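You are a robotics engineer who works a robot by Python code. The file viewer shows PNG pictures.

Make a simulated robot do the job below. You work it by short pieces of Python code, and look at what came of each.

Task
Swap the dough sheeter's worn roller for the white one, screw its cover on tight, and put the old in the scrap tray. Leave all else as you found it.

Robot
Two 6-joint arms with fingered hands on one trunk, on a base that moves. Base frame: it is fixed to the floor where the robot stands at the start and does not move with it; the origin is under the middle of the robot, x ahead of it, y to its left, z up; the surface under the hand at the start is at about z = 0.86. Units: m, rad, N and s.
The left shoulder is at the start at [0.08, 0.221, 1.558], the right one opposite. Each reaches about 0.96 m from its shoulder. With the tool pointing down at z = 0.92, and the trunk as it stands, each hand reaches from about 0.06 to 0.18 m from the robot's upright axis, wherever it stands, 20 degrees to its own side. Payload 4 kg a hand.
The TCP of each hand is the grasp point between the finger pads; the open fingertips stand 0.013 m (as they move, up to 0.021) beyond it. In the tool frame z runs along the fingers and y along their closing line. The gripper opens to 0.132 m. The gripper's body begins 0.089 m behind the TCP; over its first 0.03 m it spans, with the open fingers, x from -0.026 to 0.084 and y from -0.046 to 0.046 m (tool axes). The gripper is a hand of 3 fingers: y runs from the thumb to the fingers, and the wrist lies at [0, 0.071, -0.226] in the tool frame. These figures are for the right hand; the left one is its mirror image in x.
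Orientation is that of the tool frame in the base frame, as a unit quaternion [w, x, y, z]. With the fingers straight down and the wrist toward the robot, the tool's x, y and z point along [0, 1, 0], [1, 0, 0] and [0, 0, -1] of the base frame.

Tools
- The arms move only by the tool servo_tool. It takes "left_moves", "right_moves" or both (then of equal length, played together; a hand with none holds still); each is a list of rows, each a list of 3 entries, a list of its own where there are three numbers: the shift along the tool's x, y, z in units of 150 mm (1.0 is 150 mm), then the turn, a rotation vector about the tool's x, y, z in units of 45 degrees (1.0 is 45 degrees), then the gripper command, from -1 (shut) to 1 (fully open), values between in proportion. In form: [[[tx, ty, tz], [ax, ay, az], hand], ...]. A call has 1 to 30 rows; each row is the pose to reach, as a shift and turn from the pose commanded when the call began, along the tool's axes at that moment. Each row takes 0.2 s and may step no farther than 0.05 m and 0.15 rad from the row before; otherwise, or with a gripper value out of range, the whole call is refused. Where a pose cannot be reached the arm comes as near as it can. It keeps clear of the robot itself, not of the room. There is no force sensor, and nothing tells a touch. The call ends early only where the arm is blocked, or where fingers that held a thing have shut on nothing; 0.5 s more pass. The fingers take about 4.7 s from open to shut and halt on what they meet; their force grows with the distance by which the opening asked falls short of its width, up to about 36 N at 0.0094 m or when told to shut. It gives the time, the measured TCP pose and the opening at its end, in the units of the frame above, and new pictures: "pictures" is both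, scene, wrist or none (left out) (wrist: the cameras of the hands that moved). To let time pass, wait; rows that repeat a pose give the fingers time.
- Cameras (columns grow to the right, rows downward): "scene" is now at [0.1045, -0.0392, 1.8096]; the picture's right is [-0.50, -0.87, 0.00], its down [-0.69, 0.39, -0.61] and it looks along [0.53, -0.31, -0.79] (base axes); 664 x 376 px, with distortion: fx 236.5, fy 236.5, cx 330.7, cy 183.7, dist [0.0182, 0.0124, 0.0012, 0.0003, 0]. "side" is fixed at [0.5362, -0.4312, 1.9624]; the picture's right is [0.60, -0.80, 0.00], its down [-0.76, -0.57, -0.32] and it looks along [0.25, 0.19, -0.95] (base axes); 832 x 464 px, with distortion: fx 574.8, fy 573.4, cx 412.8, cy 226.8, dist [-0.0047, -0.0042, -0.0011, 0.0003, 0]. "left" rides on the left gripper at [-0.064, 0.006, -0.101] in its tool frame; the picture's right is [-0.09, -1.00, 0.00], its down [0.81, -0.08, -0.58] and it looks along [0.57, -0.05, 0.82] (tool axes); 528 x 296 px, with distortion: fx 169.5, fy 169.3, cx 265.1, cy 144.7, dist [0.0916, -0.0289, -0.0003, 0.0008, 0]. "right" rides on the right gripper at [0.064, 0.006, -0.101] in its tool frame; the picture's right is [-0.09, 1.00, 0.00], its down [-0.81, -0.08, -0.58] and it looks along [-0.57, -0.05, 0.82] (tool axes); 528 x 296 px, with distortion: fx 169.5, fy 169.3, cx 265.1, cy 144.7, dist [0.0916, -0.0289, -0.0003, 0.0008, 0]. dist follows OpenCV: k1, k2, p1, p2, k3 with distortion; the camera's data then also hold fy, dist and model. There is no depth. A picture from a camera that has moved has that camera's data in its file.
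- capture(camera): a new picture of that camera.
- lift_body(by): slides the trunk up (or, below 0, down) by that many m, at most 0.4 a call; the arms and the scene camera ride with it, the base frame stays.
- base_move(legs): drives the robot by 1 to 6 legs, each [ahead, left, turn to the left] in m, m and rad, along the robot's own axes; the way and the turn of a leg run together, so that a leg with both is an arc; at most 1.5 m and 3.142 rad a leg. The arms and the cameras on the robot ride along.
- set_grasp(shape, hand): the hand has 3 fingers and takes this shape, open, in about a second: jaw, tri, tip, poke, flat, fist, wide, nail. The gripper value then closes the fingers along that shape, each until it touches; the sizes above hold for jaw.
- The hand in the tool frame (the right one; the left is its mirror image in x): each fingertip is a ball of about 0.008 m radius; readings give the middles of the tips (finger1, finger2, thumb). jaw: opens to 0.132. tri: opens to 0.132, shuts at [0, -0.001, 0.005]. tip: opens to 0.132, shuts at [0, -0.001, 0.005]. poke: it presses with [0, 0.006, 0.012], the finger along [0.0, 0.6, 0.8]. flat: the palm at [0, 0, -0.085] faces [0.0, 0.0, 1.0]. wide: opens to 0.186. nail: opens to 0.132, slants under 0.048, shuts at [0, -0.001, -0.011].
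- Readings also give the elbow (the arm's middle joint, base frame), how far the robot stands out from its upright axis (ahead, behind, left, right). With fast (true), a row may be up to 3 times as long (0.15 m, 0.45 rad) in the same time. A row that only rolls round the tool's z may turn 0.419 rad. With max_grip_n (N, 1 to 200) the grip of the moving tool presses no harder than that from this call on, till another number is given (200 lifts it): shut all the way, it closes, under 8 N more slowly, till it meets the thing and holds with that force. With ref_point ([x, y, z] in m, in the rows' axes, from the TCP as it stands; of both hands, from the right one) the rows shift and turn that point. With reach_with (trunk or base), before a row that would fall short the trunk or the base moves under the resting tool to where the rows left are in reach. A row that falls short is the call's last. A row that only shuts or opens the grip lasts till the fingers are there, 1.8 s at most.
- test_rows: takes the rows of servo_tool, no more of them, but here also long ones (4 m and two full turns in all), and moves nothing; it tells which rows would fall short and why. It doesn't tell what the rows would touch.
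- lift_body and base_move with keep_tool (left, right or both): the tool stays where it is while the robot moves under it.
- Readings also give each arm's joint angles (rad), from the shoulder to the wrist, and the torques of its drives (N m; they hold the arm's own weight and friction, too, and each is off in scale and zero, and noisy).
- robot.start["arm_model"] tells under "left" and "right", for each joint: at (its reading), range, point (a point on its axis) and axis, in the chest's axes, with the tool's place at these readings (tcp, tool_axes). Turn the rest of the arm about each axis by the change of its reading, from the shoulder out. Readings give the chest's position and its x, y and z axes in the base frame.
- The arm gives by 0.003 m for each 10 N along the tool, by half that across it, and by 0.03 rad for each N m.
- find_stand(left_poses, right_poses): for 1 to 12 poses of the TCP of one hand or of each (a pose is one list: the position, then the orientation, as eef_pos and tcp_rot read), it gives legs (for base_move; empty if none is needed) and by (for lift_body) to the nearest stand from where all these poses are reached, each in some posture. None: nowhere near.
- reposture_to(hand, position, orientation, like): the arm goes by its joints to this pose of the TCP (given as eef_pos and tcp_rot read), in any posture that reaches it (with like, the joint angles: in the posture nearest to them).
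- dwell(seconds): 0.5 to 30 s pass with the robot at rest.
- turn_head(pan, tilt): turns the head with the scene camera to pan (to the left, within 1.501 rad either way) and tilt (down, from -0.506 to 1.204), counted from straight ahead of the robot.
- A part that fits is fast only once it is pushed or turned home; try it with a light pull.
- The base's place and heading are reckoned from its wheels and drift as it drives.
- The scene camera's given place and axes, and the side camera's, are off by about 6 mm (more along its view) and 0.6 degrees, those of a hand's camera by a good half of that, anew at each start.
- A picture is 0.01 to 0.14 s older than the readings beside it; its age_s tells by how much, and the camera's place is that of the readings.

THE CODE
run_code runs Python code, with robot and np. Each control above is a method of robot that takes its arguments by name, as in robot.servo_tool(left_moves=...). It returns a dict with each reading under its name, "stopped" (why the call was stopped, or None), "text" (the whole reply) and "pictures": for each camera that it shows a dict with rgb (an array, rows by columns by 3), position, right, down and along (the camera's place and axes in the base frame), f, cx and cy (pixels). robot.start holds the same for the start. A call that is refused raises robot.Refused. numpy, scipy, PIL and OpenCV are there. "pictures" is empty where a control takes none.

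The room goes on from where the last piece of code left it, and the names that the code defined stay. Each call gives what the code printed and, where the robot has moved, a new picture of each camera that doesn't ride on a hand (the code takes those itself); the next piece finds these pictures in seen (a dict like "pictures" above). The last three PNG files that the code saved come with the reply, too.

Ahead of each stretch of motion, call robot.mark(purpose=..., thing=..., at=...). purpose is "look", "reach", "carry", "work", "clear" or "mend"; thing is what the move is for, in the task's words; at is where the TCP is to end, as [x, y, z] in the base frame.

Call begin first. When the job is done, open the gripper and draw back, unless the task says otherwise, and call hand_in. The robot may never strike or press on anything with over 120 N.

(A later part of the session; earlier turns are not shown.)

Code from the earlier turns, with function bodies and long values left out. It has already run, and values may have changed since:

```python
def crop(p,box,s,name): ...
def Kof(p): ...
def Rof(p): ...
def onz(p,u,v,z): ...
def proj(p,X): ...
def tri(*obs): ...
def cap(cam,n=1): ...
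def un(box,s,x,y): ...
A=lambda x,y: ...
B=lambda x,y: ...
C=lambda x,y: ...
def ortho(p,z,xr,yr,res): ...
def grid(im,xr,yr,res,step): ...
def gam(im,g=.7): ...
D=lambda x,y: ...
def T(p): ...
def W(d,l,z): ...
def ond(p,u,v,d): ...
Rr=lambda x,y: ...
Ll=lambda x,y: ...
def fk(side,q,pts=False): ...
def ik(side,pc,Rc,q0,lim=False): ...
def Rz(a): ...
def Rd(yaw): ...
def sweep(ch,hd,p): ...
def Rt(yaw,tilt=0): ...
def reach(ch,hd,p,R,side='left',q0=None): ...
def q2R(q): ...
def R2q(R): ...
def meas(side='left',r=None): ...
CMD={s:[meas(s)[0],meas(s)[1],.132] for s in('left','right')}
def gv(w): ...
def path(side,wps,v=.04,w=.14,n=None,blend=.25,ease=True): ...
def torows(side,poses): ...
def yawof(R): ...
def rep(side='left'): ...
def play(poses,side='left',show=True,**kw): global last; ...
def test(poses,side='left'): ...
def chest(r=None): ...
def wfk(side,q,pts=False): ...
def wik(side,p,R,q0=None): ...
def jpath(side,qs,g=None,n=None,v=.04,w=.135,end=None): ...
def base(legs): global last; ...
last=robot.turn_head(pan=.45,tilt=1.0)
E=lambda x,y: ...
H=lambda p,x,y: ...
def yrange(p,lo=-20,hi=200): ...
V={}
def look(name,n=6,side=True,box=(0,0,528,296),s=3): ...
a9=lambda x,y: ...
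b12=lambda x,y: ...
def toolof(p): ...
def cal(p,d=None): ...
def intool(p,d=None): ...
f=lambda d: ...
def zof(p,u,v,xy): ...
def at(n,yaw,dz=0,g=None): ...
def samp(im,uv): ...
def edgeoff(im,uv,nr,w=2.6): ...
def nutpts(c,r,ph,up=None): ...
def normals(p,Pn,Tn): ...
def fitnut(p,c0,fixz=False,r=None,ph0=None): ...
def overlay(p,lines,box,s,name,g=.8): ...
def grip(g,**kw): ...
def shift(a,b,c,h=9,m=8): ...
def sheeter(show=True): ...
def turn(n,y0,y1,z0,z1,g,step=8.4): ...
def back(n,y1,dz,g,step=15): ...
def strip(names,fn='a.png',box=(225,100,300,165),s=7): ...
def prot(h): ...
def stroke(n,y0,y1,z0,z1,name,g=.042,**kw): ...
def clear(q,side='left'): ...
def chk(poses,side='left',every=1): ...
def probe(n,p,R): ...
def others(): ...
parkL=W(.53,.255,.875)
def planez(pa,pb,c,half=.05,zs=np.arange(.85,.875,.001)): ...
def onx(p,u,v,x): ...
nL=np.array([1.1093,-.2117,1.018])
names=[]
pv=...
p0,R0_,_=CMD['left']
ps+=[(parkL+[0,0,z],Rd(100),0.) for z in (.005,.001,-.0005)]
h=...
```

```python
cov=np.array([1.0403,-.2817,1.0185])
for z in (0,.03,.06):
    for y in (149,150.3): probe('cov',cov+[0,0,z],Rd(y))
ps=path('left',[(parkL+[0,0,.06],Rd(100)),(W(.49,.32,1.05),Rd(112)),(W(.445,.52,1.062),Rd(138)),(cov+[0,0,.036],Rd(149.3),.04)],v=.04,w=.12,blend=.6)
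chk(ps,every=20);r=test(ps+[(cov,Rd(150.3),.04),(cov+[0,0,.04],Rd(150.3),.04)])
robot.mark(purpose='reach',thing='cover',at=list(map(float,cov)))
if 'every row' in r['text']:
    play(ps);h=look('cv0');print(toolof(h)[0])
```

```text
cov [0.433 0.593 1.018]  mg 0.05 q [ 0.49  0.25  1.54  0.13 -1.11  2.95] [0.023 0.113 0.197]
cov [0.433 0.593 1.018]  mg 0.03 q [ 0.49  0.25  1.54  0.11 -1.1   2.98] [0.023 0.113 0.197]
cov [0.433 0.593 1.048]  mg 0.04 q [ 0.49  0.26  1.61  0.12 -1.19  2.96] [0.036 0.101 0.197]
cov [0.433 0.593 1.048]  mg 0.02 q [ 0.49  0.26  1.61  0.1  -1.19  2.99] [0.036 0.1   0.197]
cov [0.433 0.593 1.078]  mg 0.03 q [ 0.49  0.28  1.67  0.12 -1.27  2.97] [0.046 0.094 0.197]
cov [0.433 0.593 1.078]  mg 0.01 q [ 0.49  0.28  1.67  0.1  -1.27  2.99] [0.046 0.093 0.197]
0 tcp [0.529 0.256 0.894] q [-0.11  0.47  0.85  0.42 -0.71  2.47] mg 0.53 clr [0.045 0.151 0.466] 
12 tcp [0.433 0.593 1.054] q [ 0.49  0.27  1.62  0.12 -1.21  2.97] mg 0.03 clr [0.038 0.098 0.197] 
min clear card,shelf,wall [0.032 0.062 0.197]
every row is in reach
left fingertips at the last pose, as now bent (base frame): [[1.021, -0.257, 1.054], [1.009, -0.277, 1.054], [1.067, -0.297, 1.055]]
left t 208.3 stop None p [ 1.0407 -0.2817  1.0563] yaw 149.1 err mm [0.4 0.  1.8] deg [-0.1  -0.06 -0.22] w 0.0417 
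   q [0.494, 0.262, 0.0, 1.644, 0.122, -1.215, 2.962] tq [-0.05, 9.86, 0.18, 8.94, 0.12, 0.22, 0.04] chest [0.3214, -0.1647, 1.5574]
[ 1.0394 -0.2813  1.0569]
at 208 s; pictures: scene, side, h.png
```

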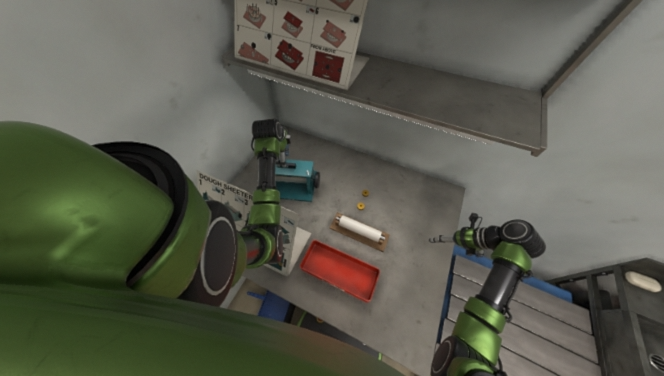

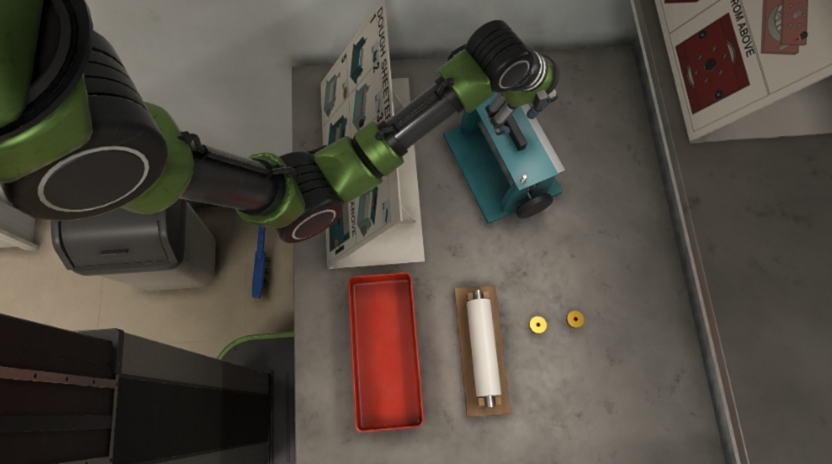

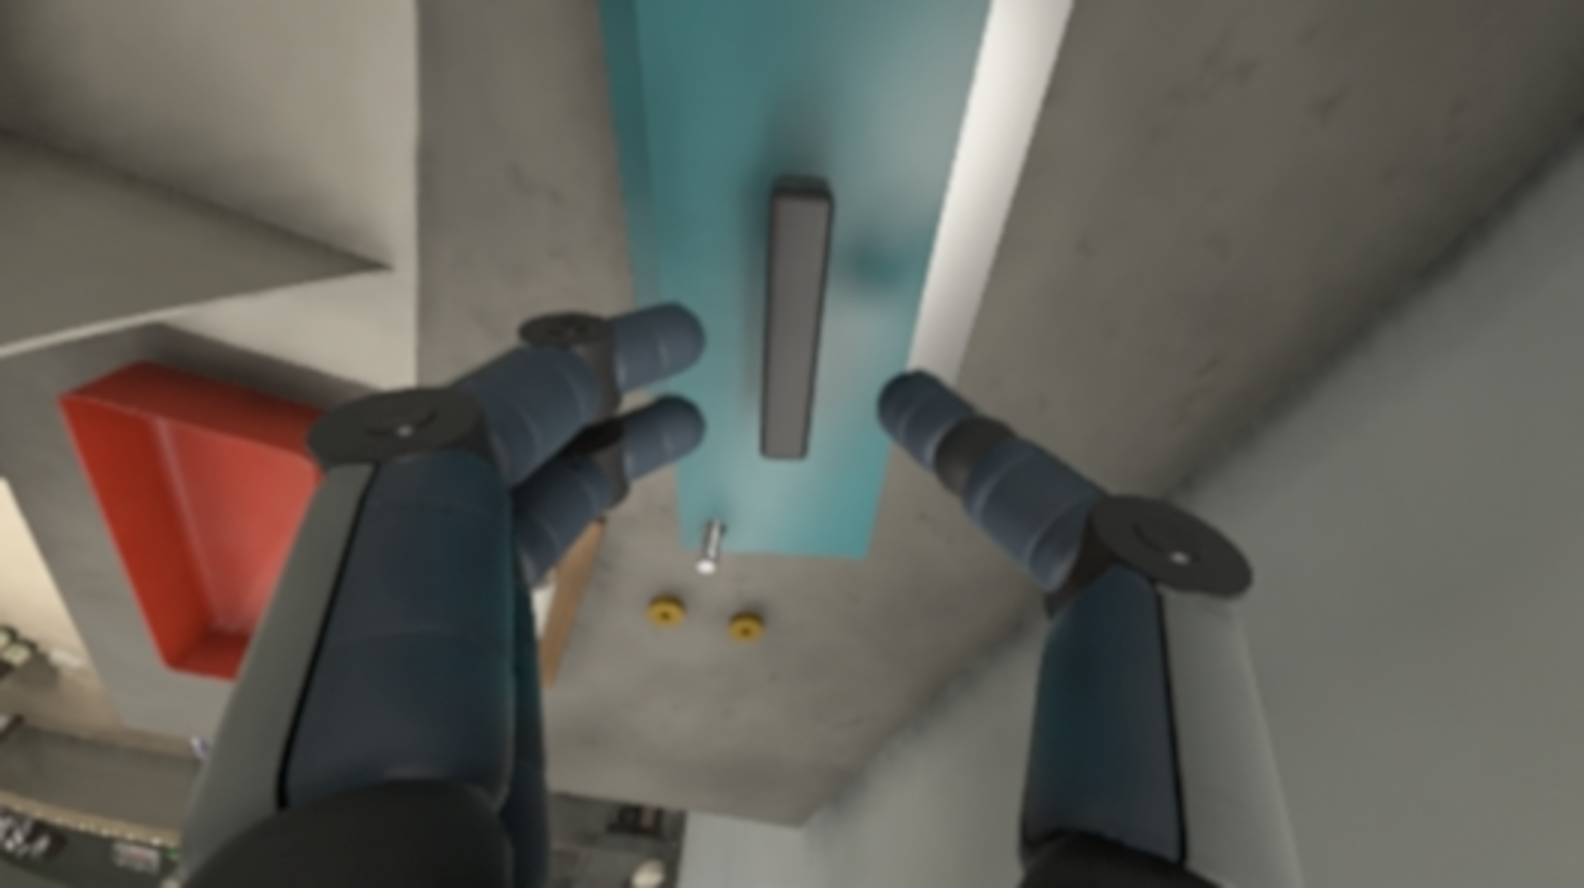

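```python
it=intool(h)
hp=np.array([onz(*H(it,*xy),.0335) for xy in [(770,194),(833,196),(806,459),(760,457)]]);print(hp,hp.mean(0))
print([onz(*H(it,*xy),.054) for xy in [(682,547),(866,558),(991,0),(714,527)]])
if abs(hp.mean(0)[1])<.002:
    play(path('left',[(cov-[0,0,.001],Rd(150),.032)],v=.012));h=look('cv1');print(toolof(h)[0])
```

```text
[[-0.0379  0.0084  0.0335]
 [-0.0388 -0.0067  0.0335]
 [ 0.0415 -0.0087  0.0335]
 [ 0.0421  0.0067  0.0335]] [ 0.0017 -0.0001  0.0335]
[array([0.111 , 0.0384, 0.054 ]), array([ 0.1106, -0.0432,  0.054 ]), array([-0.0772, -0.0383,  0.054 ]), array([0.0975, 0.0246, 0.054 ])]
left t 209.7 stop None p [ 1.04   -0.2804  1.0189] yaw 149.6 err mm [-0.3  1.3  1.4] deg [-0.06  0.1  -0.41] w 0.0316 
   q [0.494, 0.246, 0.0, 1.557, 0.122, -1.115, 2.958] tq [-0.51, 9.26, -0.07, 8.79, 0.07, 0.36, -0.02] chest [0.3218, -0.1645, 1.5574]
[ 1.0396 -0.2805  1.0178]
at 210 s; pictures: scene, side, h.png
```

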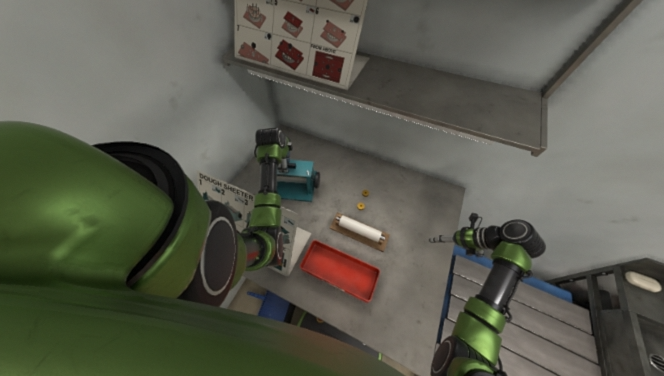

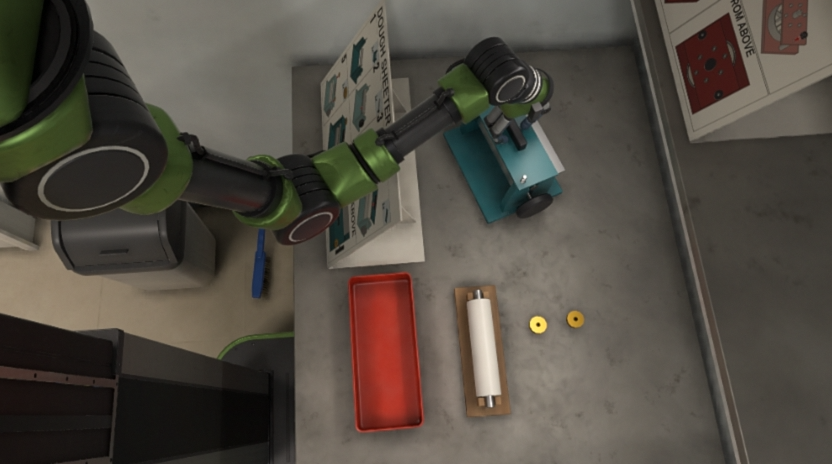

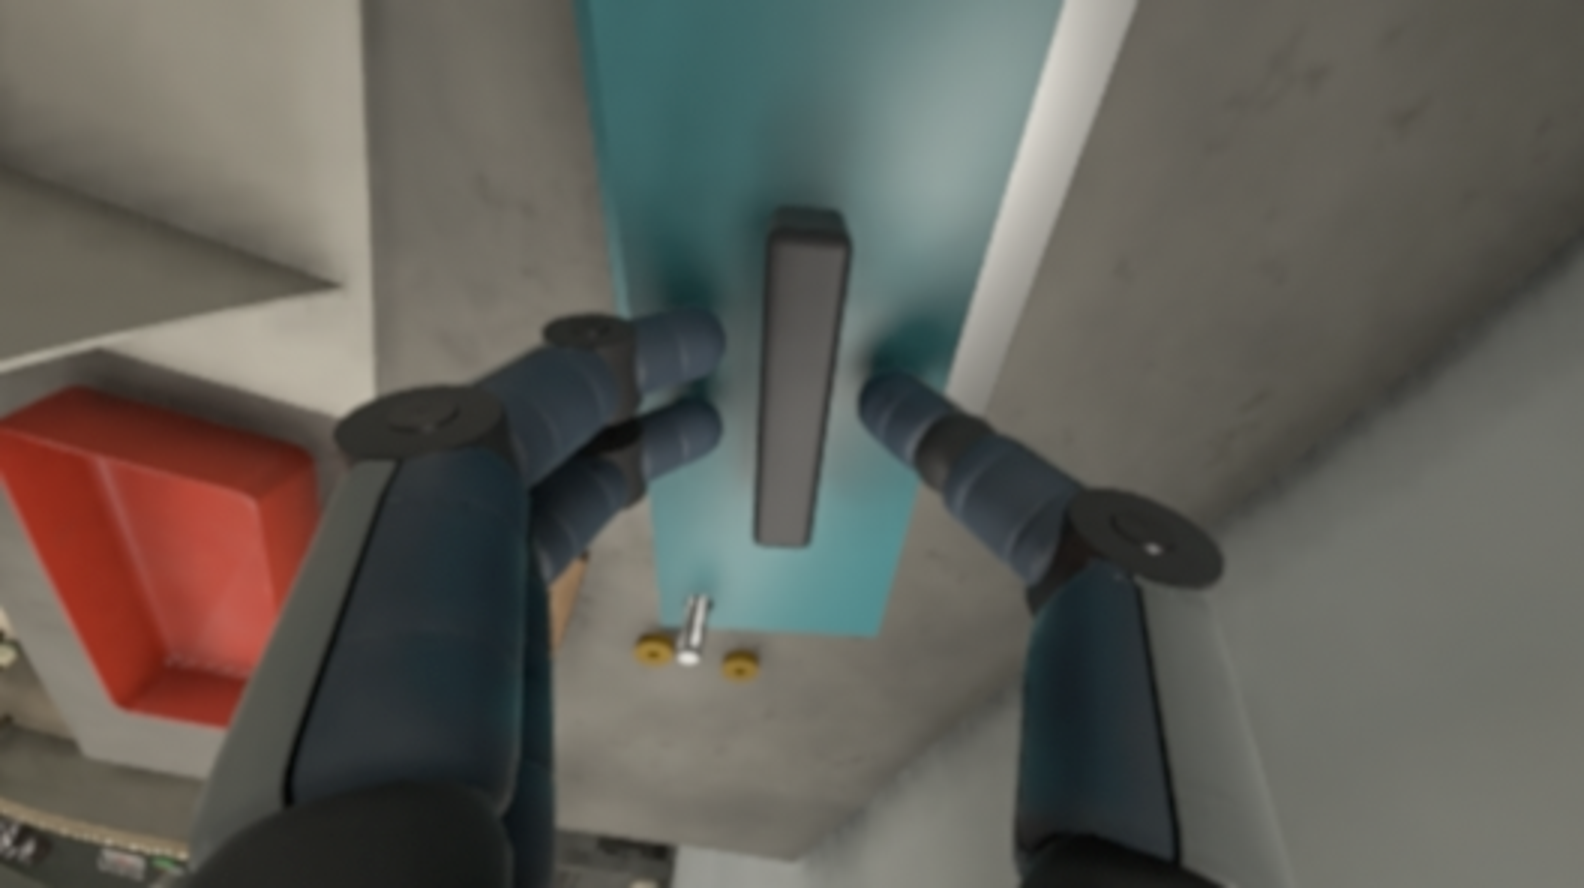

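```python
parkC=W(.48,.11,.89)
robot.mark(purpose='carry',thing='cover',at=list(map(float,parkC)))
grip(0.,max_grip_n=25);look('cv2');print(last['left_fingertips'],toolof(V['cv2'])[0]);SDcv2=cap('side',5)
p0,R0_,_=CMD['left'];COV_GRIP=list(CMD['left'])
play([(p0+[0,0,z],R0_,0.) for z in (.002,.005,.009,.013)]);look('cv3');print(last['left_fingertips'],toolof(V['cv3'])[0]);sheeter();SDcv3=cap('side',5)
```

```text
left t 211.3 stop None p [ 1.0402 -0.2812  1.0176] yaw 149.7 err mm [-0.1  0.5  0.1] deg [-0.06  0.1  -0.25] w 0.0132 
   q [0.494, 0.246, 0.0, 1.555, 0.122, -1.115, 2.958] tq [-0.38, 10.26, 0.13, 9.35, -0.02, 0.35, -0.01] chest [0.3225, -0.1641, 1.5582]
[[-0.0118, 0.0128, 0.0054], [0.0122, 0.0134, 0.0049], [-0.0001, -0.0137, 0.0029]] [ 1.0397 -0.2831  1.0183]
left t 213.0 stop None p [ 1.0418 -0.2806  1.0304] yaw 149.7 err mm [ 1.5  1.1 -0.1] deg [-0.06  0.1  -0.25] w 0.0132 
   q [0.494, 0.251, 0.0, 1.587, 0.12, -1.15, 2.964] tq [-0.61, 11.17, 0.19, 10.62, 0.11, 0.6, 0.03] chest [0.3227, -0.164, 1.5582]
[[-0.0118, 0.0128, 0.0054], [0.0122, 0.0134, 0.0049], [-0.0001, -0.0137, 0.0029]] [ 1.041  -0.2812  1.03  ]
sheeter shift mm {'FR': (array([0.2, 0.2]), 1.0), 'BR': (array([0., 0.]), 1.0), 'FL': (array([-2.5, -4.1]), 0.88)}
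at 213 s; pictures: scene, side, h.png
```

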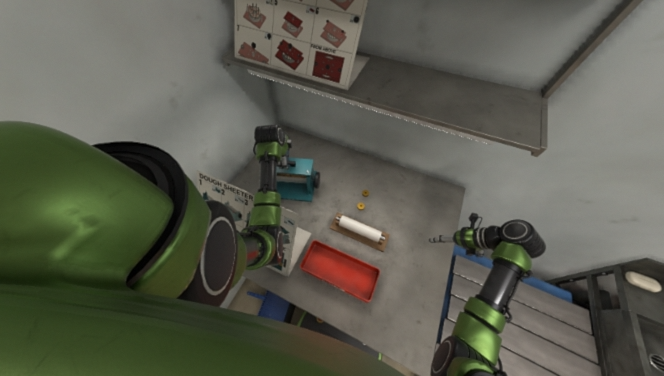

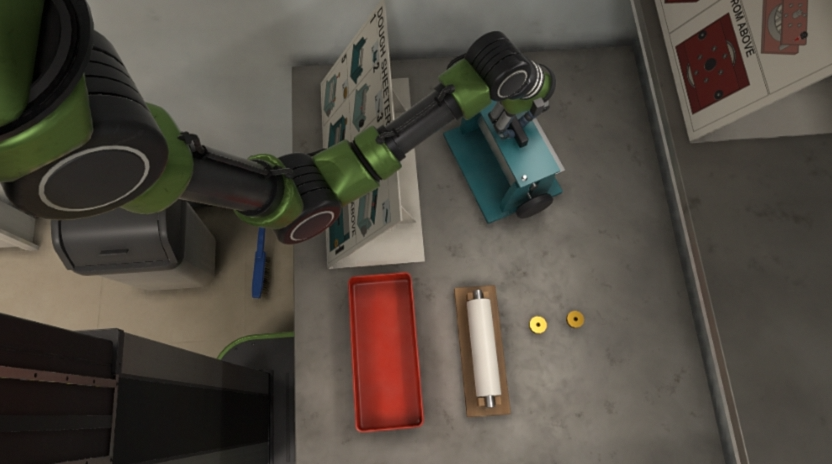

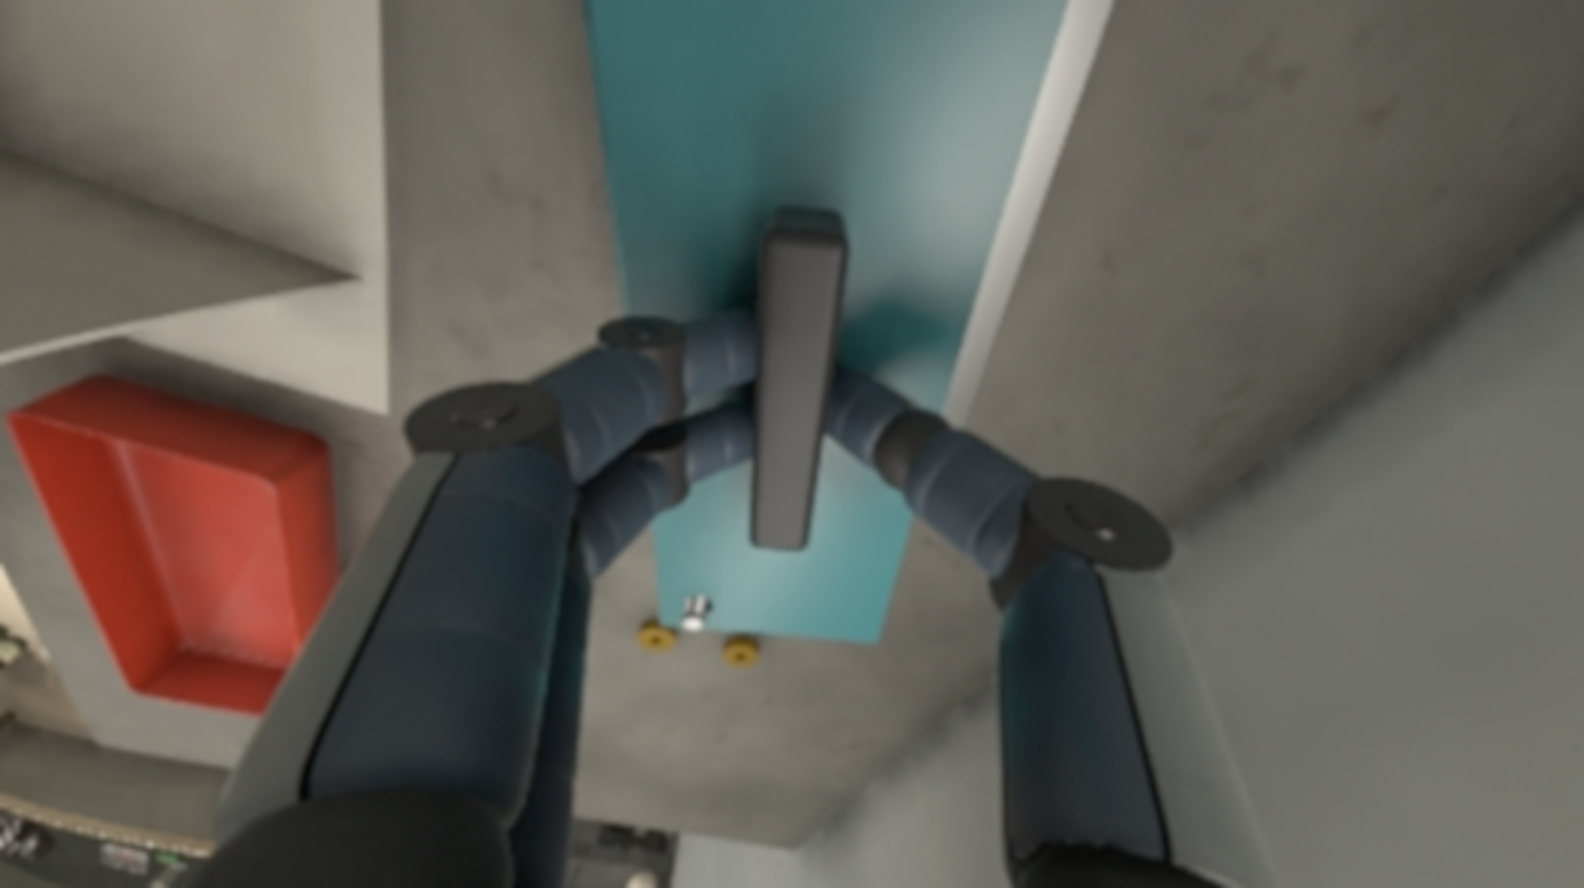

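```python
play([(p0+[0,0,z],R0_,0.) for z in (.017,.022,.027,.032)]);look('cv4');print(last['left_fingertips'],toolof(V['cv4'])[0]);sheeter();SDcv4=cap('side',5);SCcv4=cap('scene',6)
q=dict(SDcv4);q['rgb']=gam(q['rgb']);crop(q,(435,65,585,235),6,'a.png');q=dict(SCcv4);q['rgb']=gam(q['rgb']);crop(q,(255,135,335,210),12,'b.png')
```

```text
left t 214.4 stop None p [ 1.0407 -0.2806  1.0504] yaw 149.6 err mm [0.4 1.1 0.9] deg [-0.06  0.1  -0.41] w 0.0132 
   q [0.492, 0.26, 0.0, 1.632, 0.117, -1.203, 2.972] tq [-0.25, 10.54, 0.23, 10.42, 0.05, 0.38, 0.07] chest [0.3229, -0.1641, 1.5582]
[[-0.0118, 0.0128, 0.0054], [0.0122, 0.0134, 0.0049], [-0.0001, -0.0137, 0.0029]] [ 1.0404 -0.2824  1.0503]
sheeter shift mm {'FR': (array([0.2, 0.2]), 0.99), 'BR': (array([0., 0.]), 1.0), 'FL': (array([-1. , -1.7]), 0.98)}
at 214 s; pictures: scene, side, h.png, a.png, b.png
```

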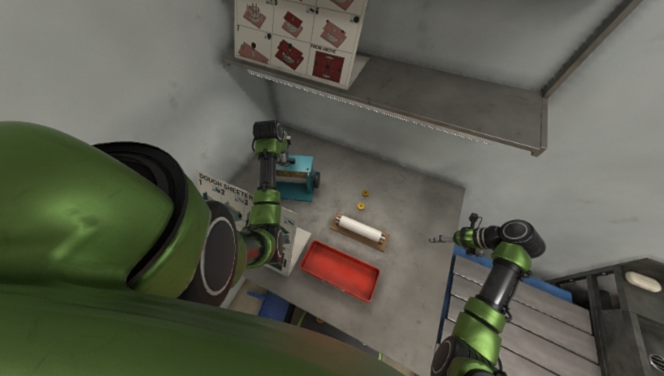

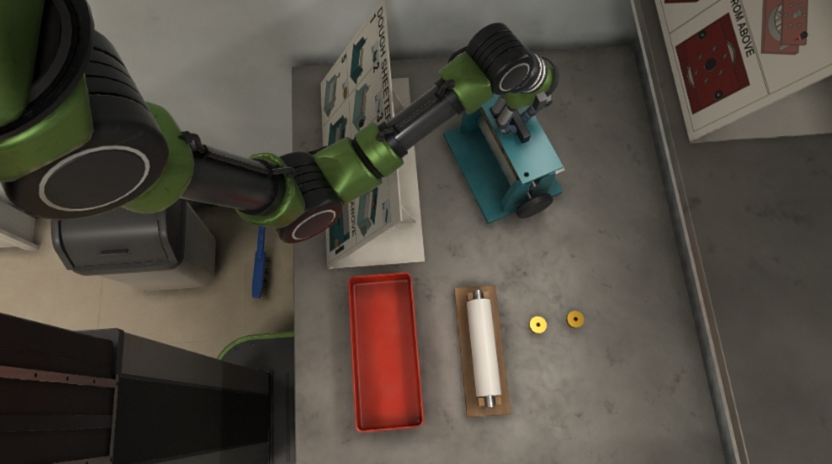

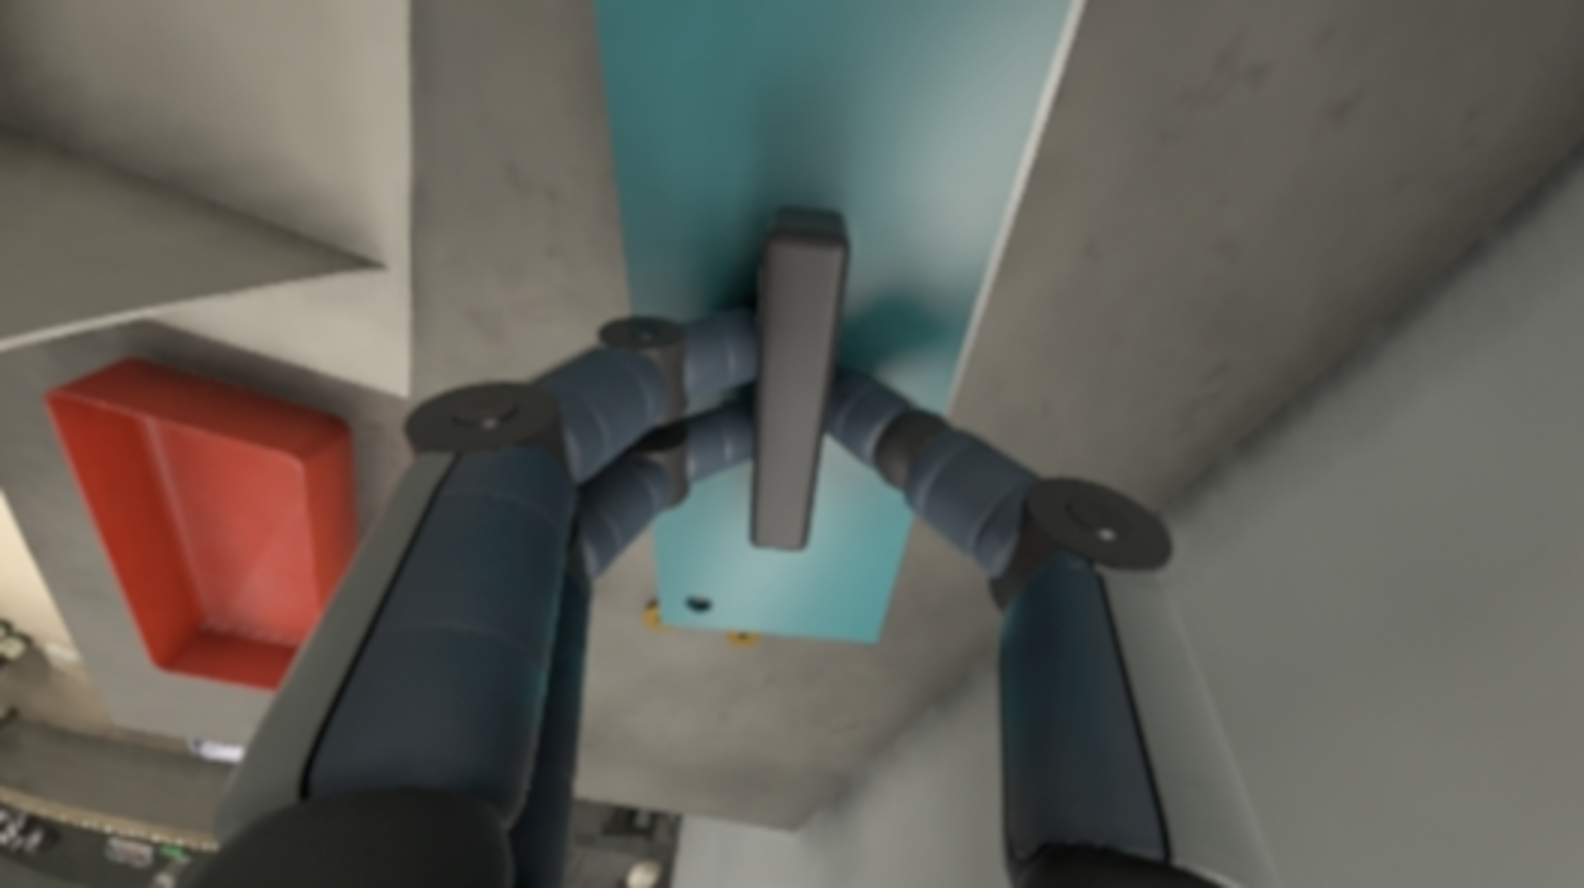

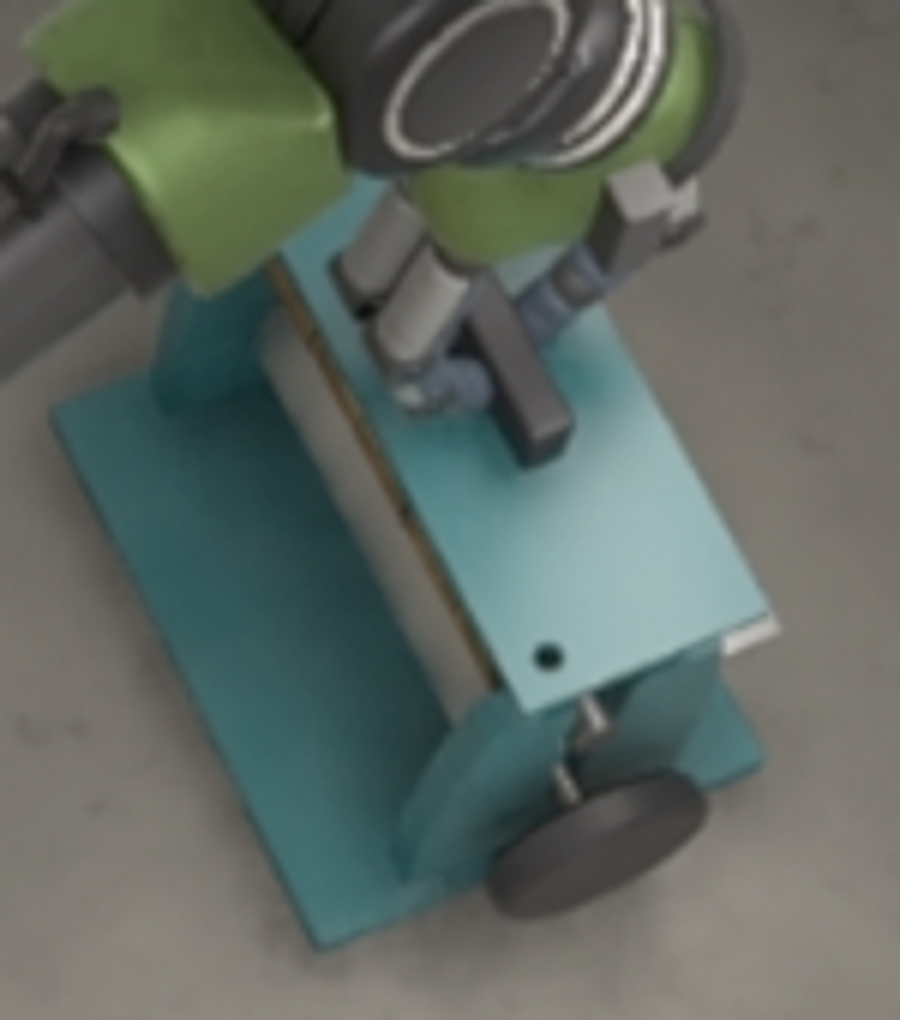

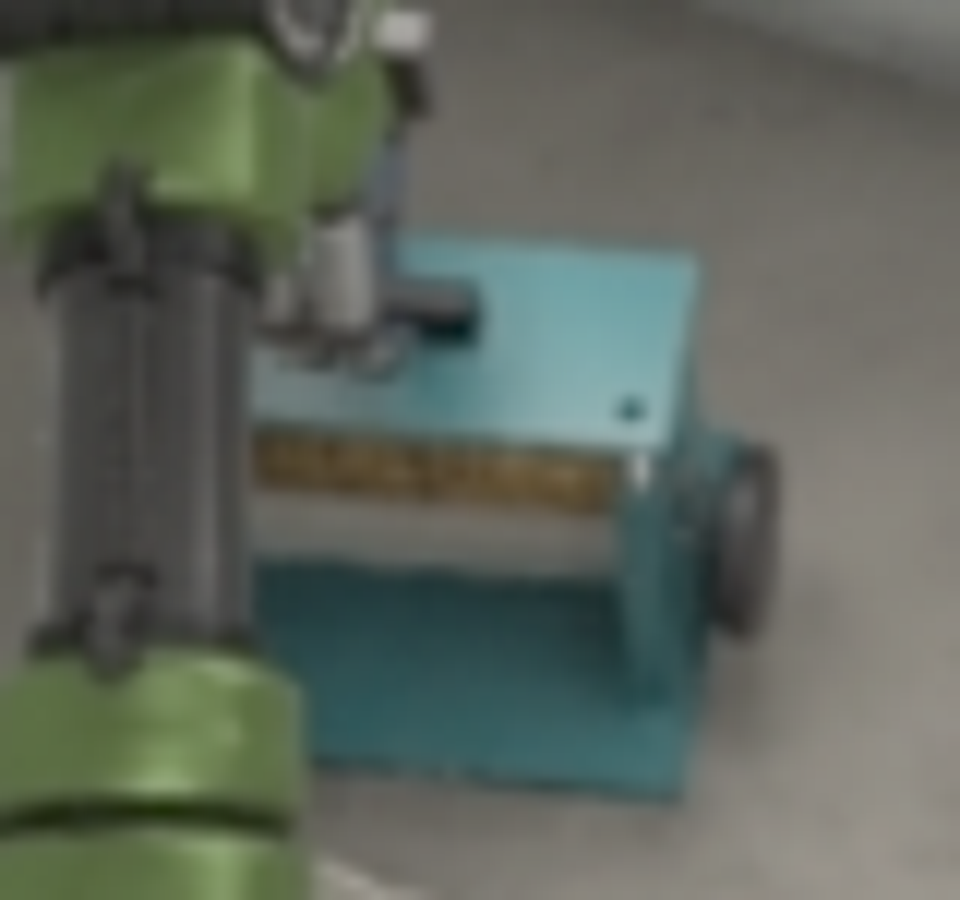

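```python
parkC=W(.48,.105,.88)
ps=path('left',[(p0+[0,0,.065],Rd(149)),(W(.455,.31,1.08),Rd(114)),(parkC+[0,0,.085],Rd(95)),(parkC+[0,0,.028],Rd(95))],v=.03,w=.1,blend=.5)
chk(ps,every=3);r=test(ps)
if 'every row' in r['text']:
    robot.mark(purpose='carry',thing='cover',at=list(map(float,parkC)))
    play(ps);h=look('cv5');print(toolof(h)[0]);pr3=cap('right',4);crop(pr3,(0,0,528,296),2.5,'a.png')
    SDopen=cap('side',8);SCopen=cap('scene',8);q=dict(SDopen);q['rgb']=gam(q['rgb']);crop(q,(435,65,585,235),7,'b.png')
```

```text
0 tcp [0.433 0.592 1.063] q [ 0.48  0.27  1.65  0.11 -1.23  2.98] mg 0.02 clr [0.041 0.095 0.198] 
3 tcp [0.438 0.525 1.082] q [ 0.37  0.23  1.76  0.13 -1.31  2.95] mg 0.05 clr [0.046 0.088 0.262] 
6 tcp [0.445 0.438 1.081] q [ 0.21  0.2   1.81  0.15 -1.32  2.93] mg 0.07 clr [0.044 0.084 0.347] 
9 tcp [0.452 0.351 1.08 ] q [ 0.04  0.19  1.81  0.16 -1.32  2.91] mg 0.09 clr [0.049 0.078 0.434] 
12 tcp [0.46  0.27  1.057] q [-0.12  0.22  1.71  0.16 -1.24  2.9 ] mg 0.10 clr [0.062 0.078 0.457] 
15 tcp [0.469 0.194 1.015] q [-0.26  0.26  1.52  0.16 -1.1   2.89] mg 0.11 clr [0.081 0.088 0.478] 
18 tcp [0.478 0.12  0.972] q [-0.38  0.36  1.25  0.18 -0.93  2.86] mg 0.14 clr [0.105 0.112 0.507] 
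21 tcp [0.48  0.105 0.908] q [-0.4   0.43  0.96  0.22 -0.72  2.8 ] mg 0.21 clr [0.107 0.166 0.519] 
min clear card,shelf,wall [0.041 0.076 0.198]
every row is in reach
left fingertips at the last pose, as now bent (base frame): [[0.716, -0.626, 0.904], [0.692, -0.628, 0.904], [0.706, -0.654, 0.906]]
left t 219.4 stop None p [ 0.7038 -0.6389  0.9088] yaw 94.8 err mm [-1.5  1.1  0.8] deg [ 0.12 -0.11 -0.19] w 0.0133 
   q [-0.403, 0.405, 0.0, 1.004, 0.215, -0.733, 2.805] tq [-0.62, 12.78, 0.07, 9.97, 0.15, 0.48, 0.03] chest [0.3214, -0.1652, 1.5571]
[ 0.7044 -0.6398  0.9086]
at 219 s; pictures: scene, side, h.png, a.png, b.png
```

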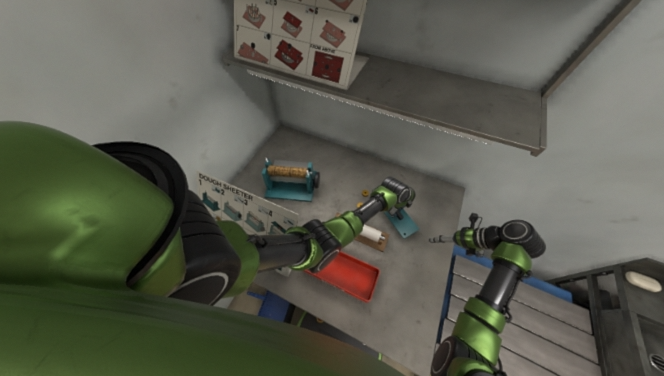

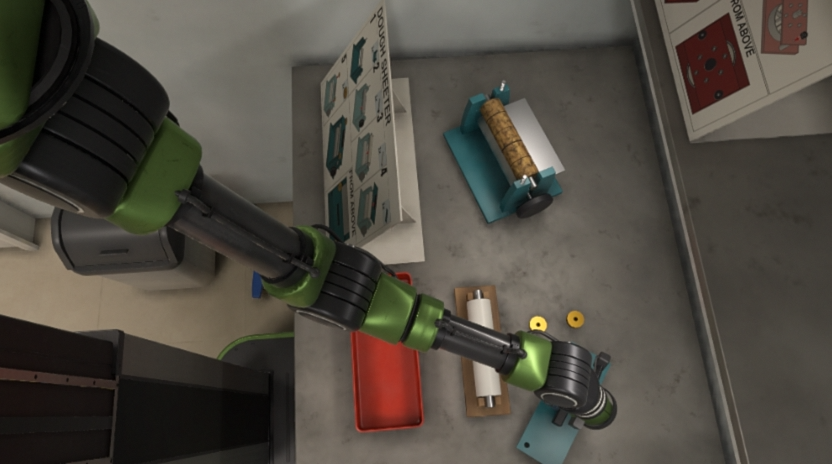

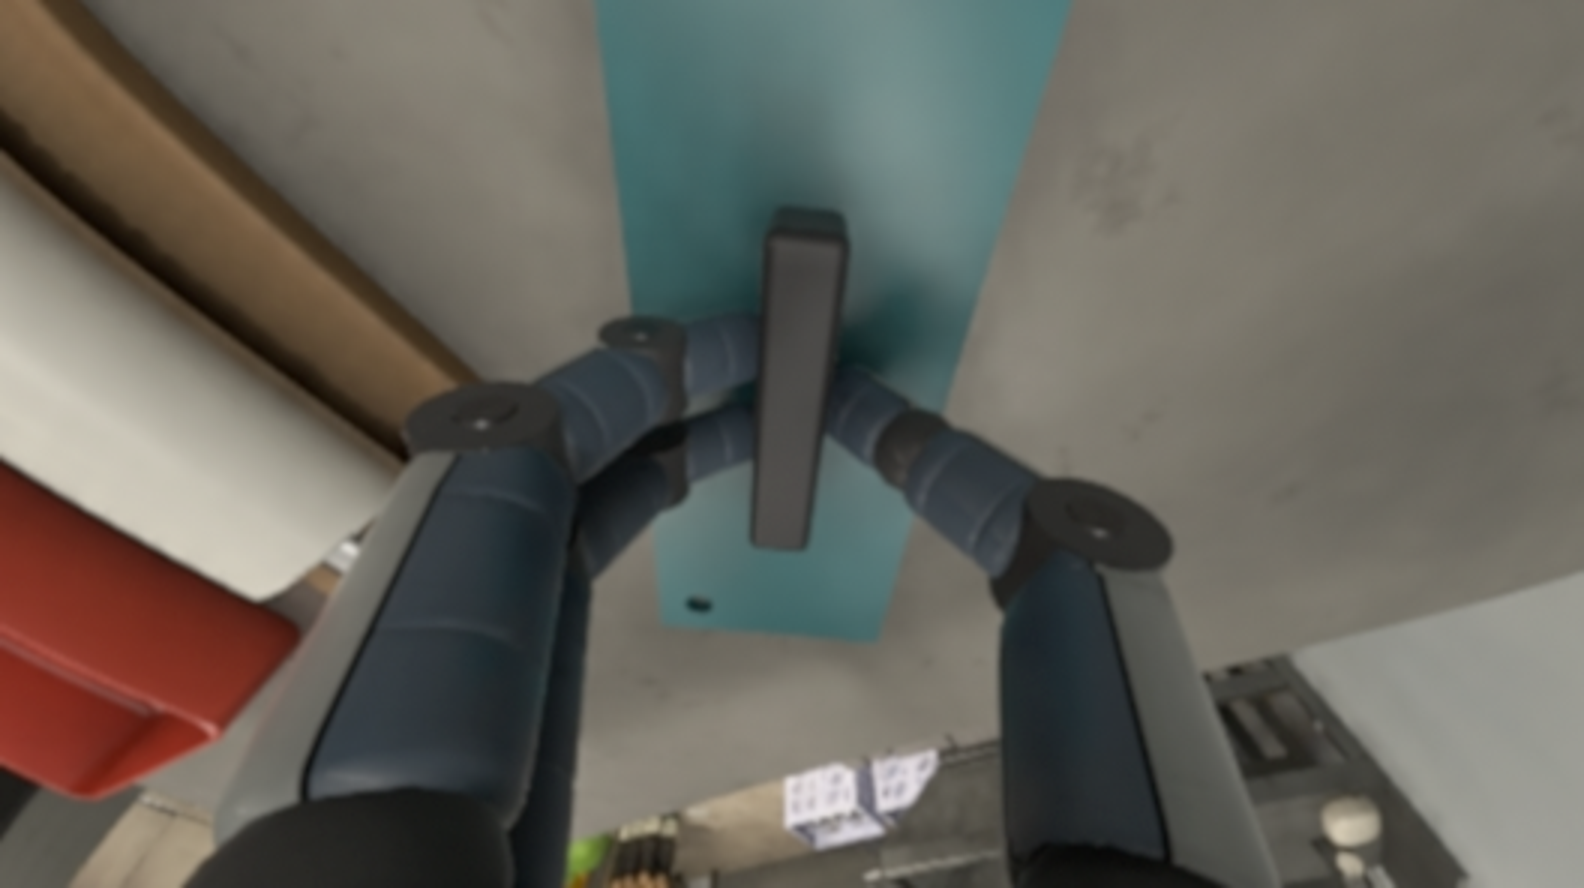

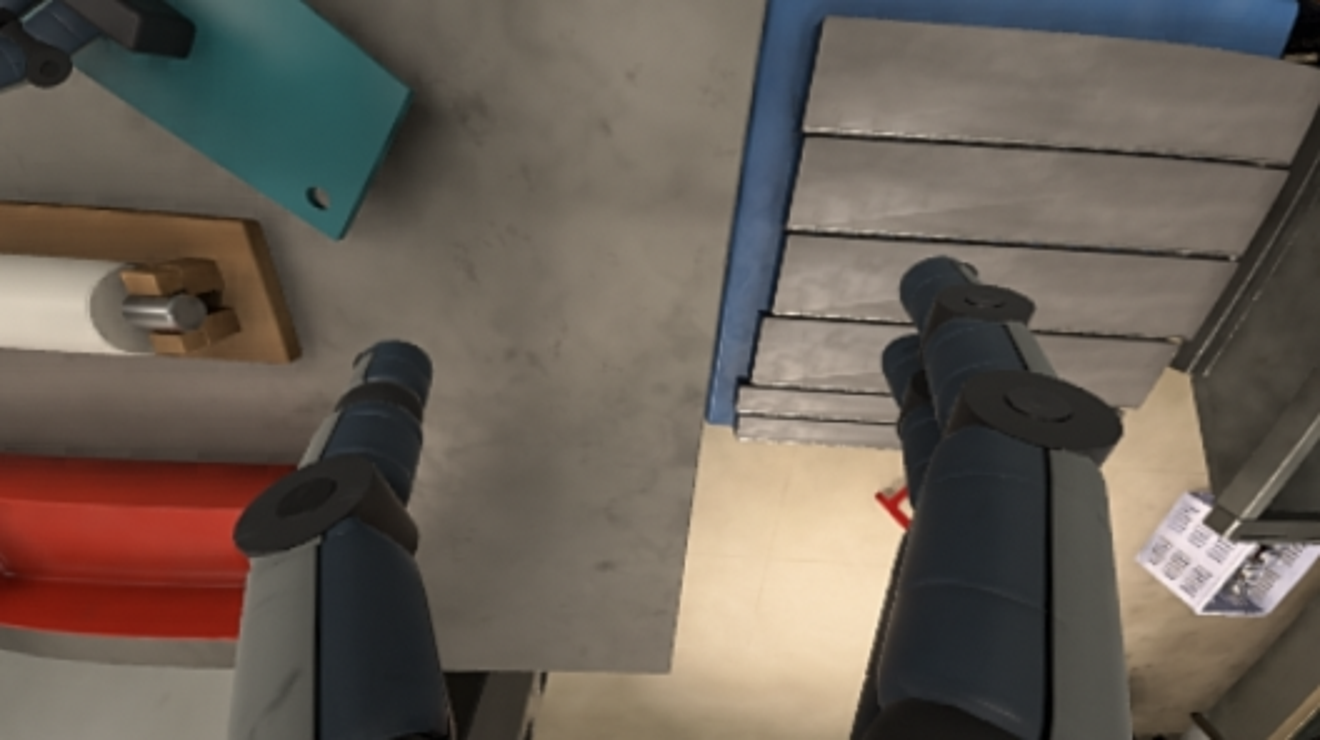

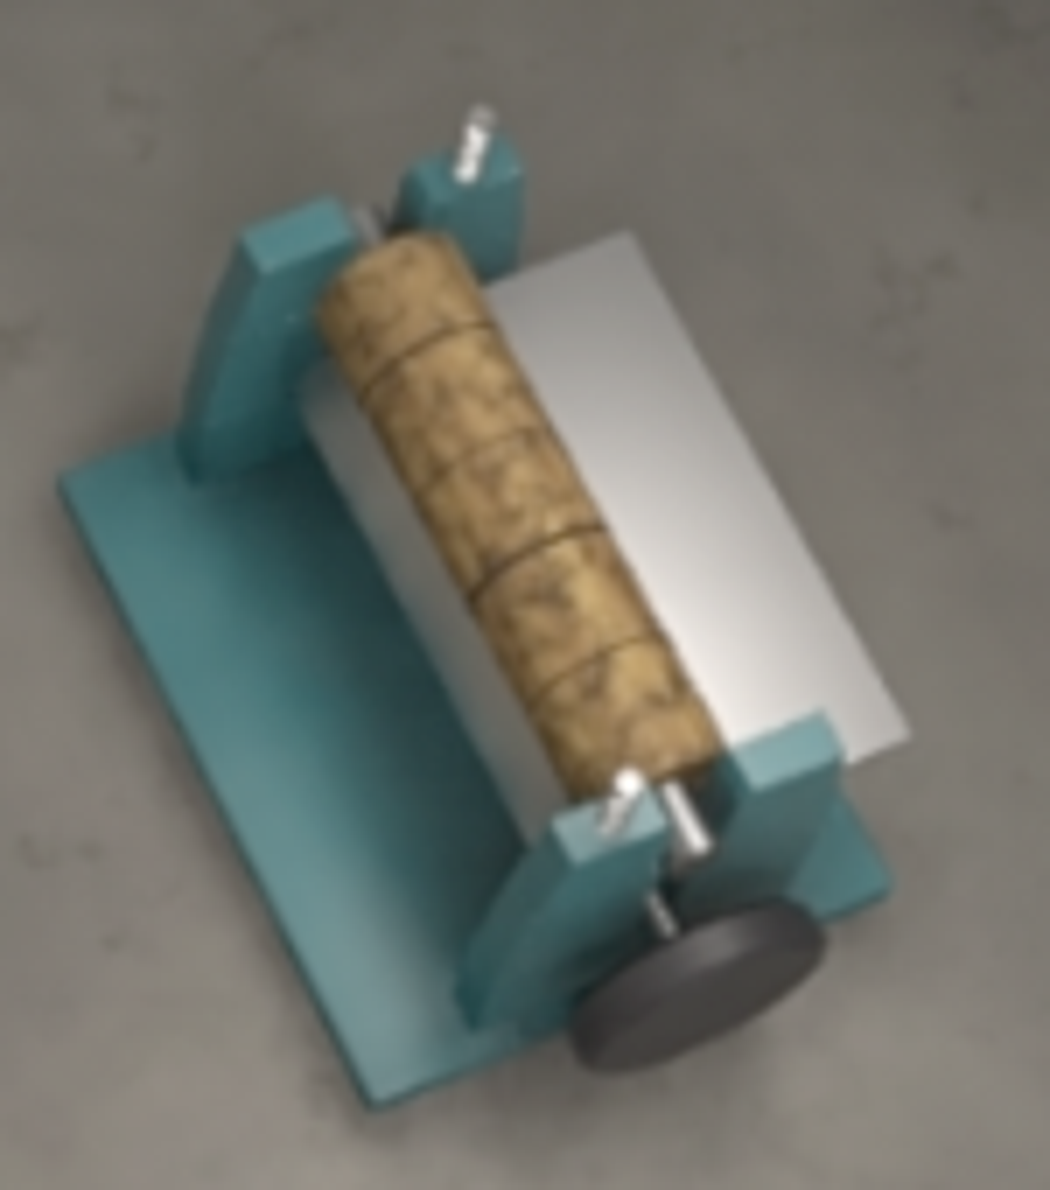

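```python
p0,R0_,_=CMD['left']
play([(np.r_[p0[:2],z],R0_,0.) for z in (.902,.896,.892)]);h=look('cv6',3);print(toolof(h)[0])
ez=(meas()[0][2]+toolof(h)[0][2])/2-.892
if ez<.002 and last['left_joint torques'][3]>8.5:
    play([(np.r_[p0[:2],z],R0_,0.) for z in (.887,.884,.882)]);h=look('cv7');print(toolof(h)[0])
pr4=cap('right',4);crop(pr4,(0,0,220,150),6,'a.png')
```

```text
left t 221.3 stop None p [ 0.7054 -0.6397  0.8921] yaw 94.7 err mm [0.1 0.3 0.1] deg [ 0.13 -0.34 -0.3 ] w 0.0131 
   q [-0.401, 0.424, 0.0, 0.925, 0.23, -0.675, 2.78] tq [0.06, 12.32, 0.27, 10.32, 0.21, 0.38, -0.02] chest [0.3214, -0.1653, 1.5571]
[ 0.7057 -0.6406  0.8925]
left t 222.1 stop None p [ 0.7042 -0.6394  0.8835] yaw 94.7 err mm [-1.1  0.6  1.5] deg [ 0.13 -0.34 -0.3 ] w 0.0131 
   q [-0.403, 0.436, 0.0, 0.878, 0.241, -0.641, 2.768] tq [-0.46, 13.13, 0.24, 9.58, 0.18, 0.49, -0.05] chest [0.3215, -0.1653, 1.5571]
[ 0.7043 -0.6395  0.8833]
at 222 s; pictures: scene, side, h.png, a.png
```

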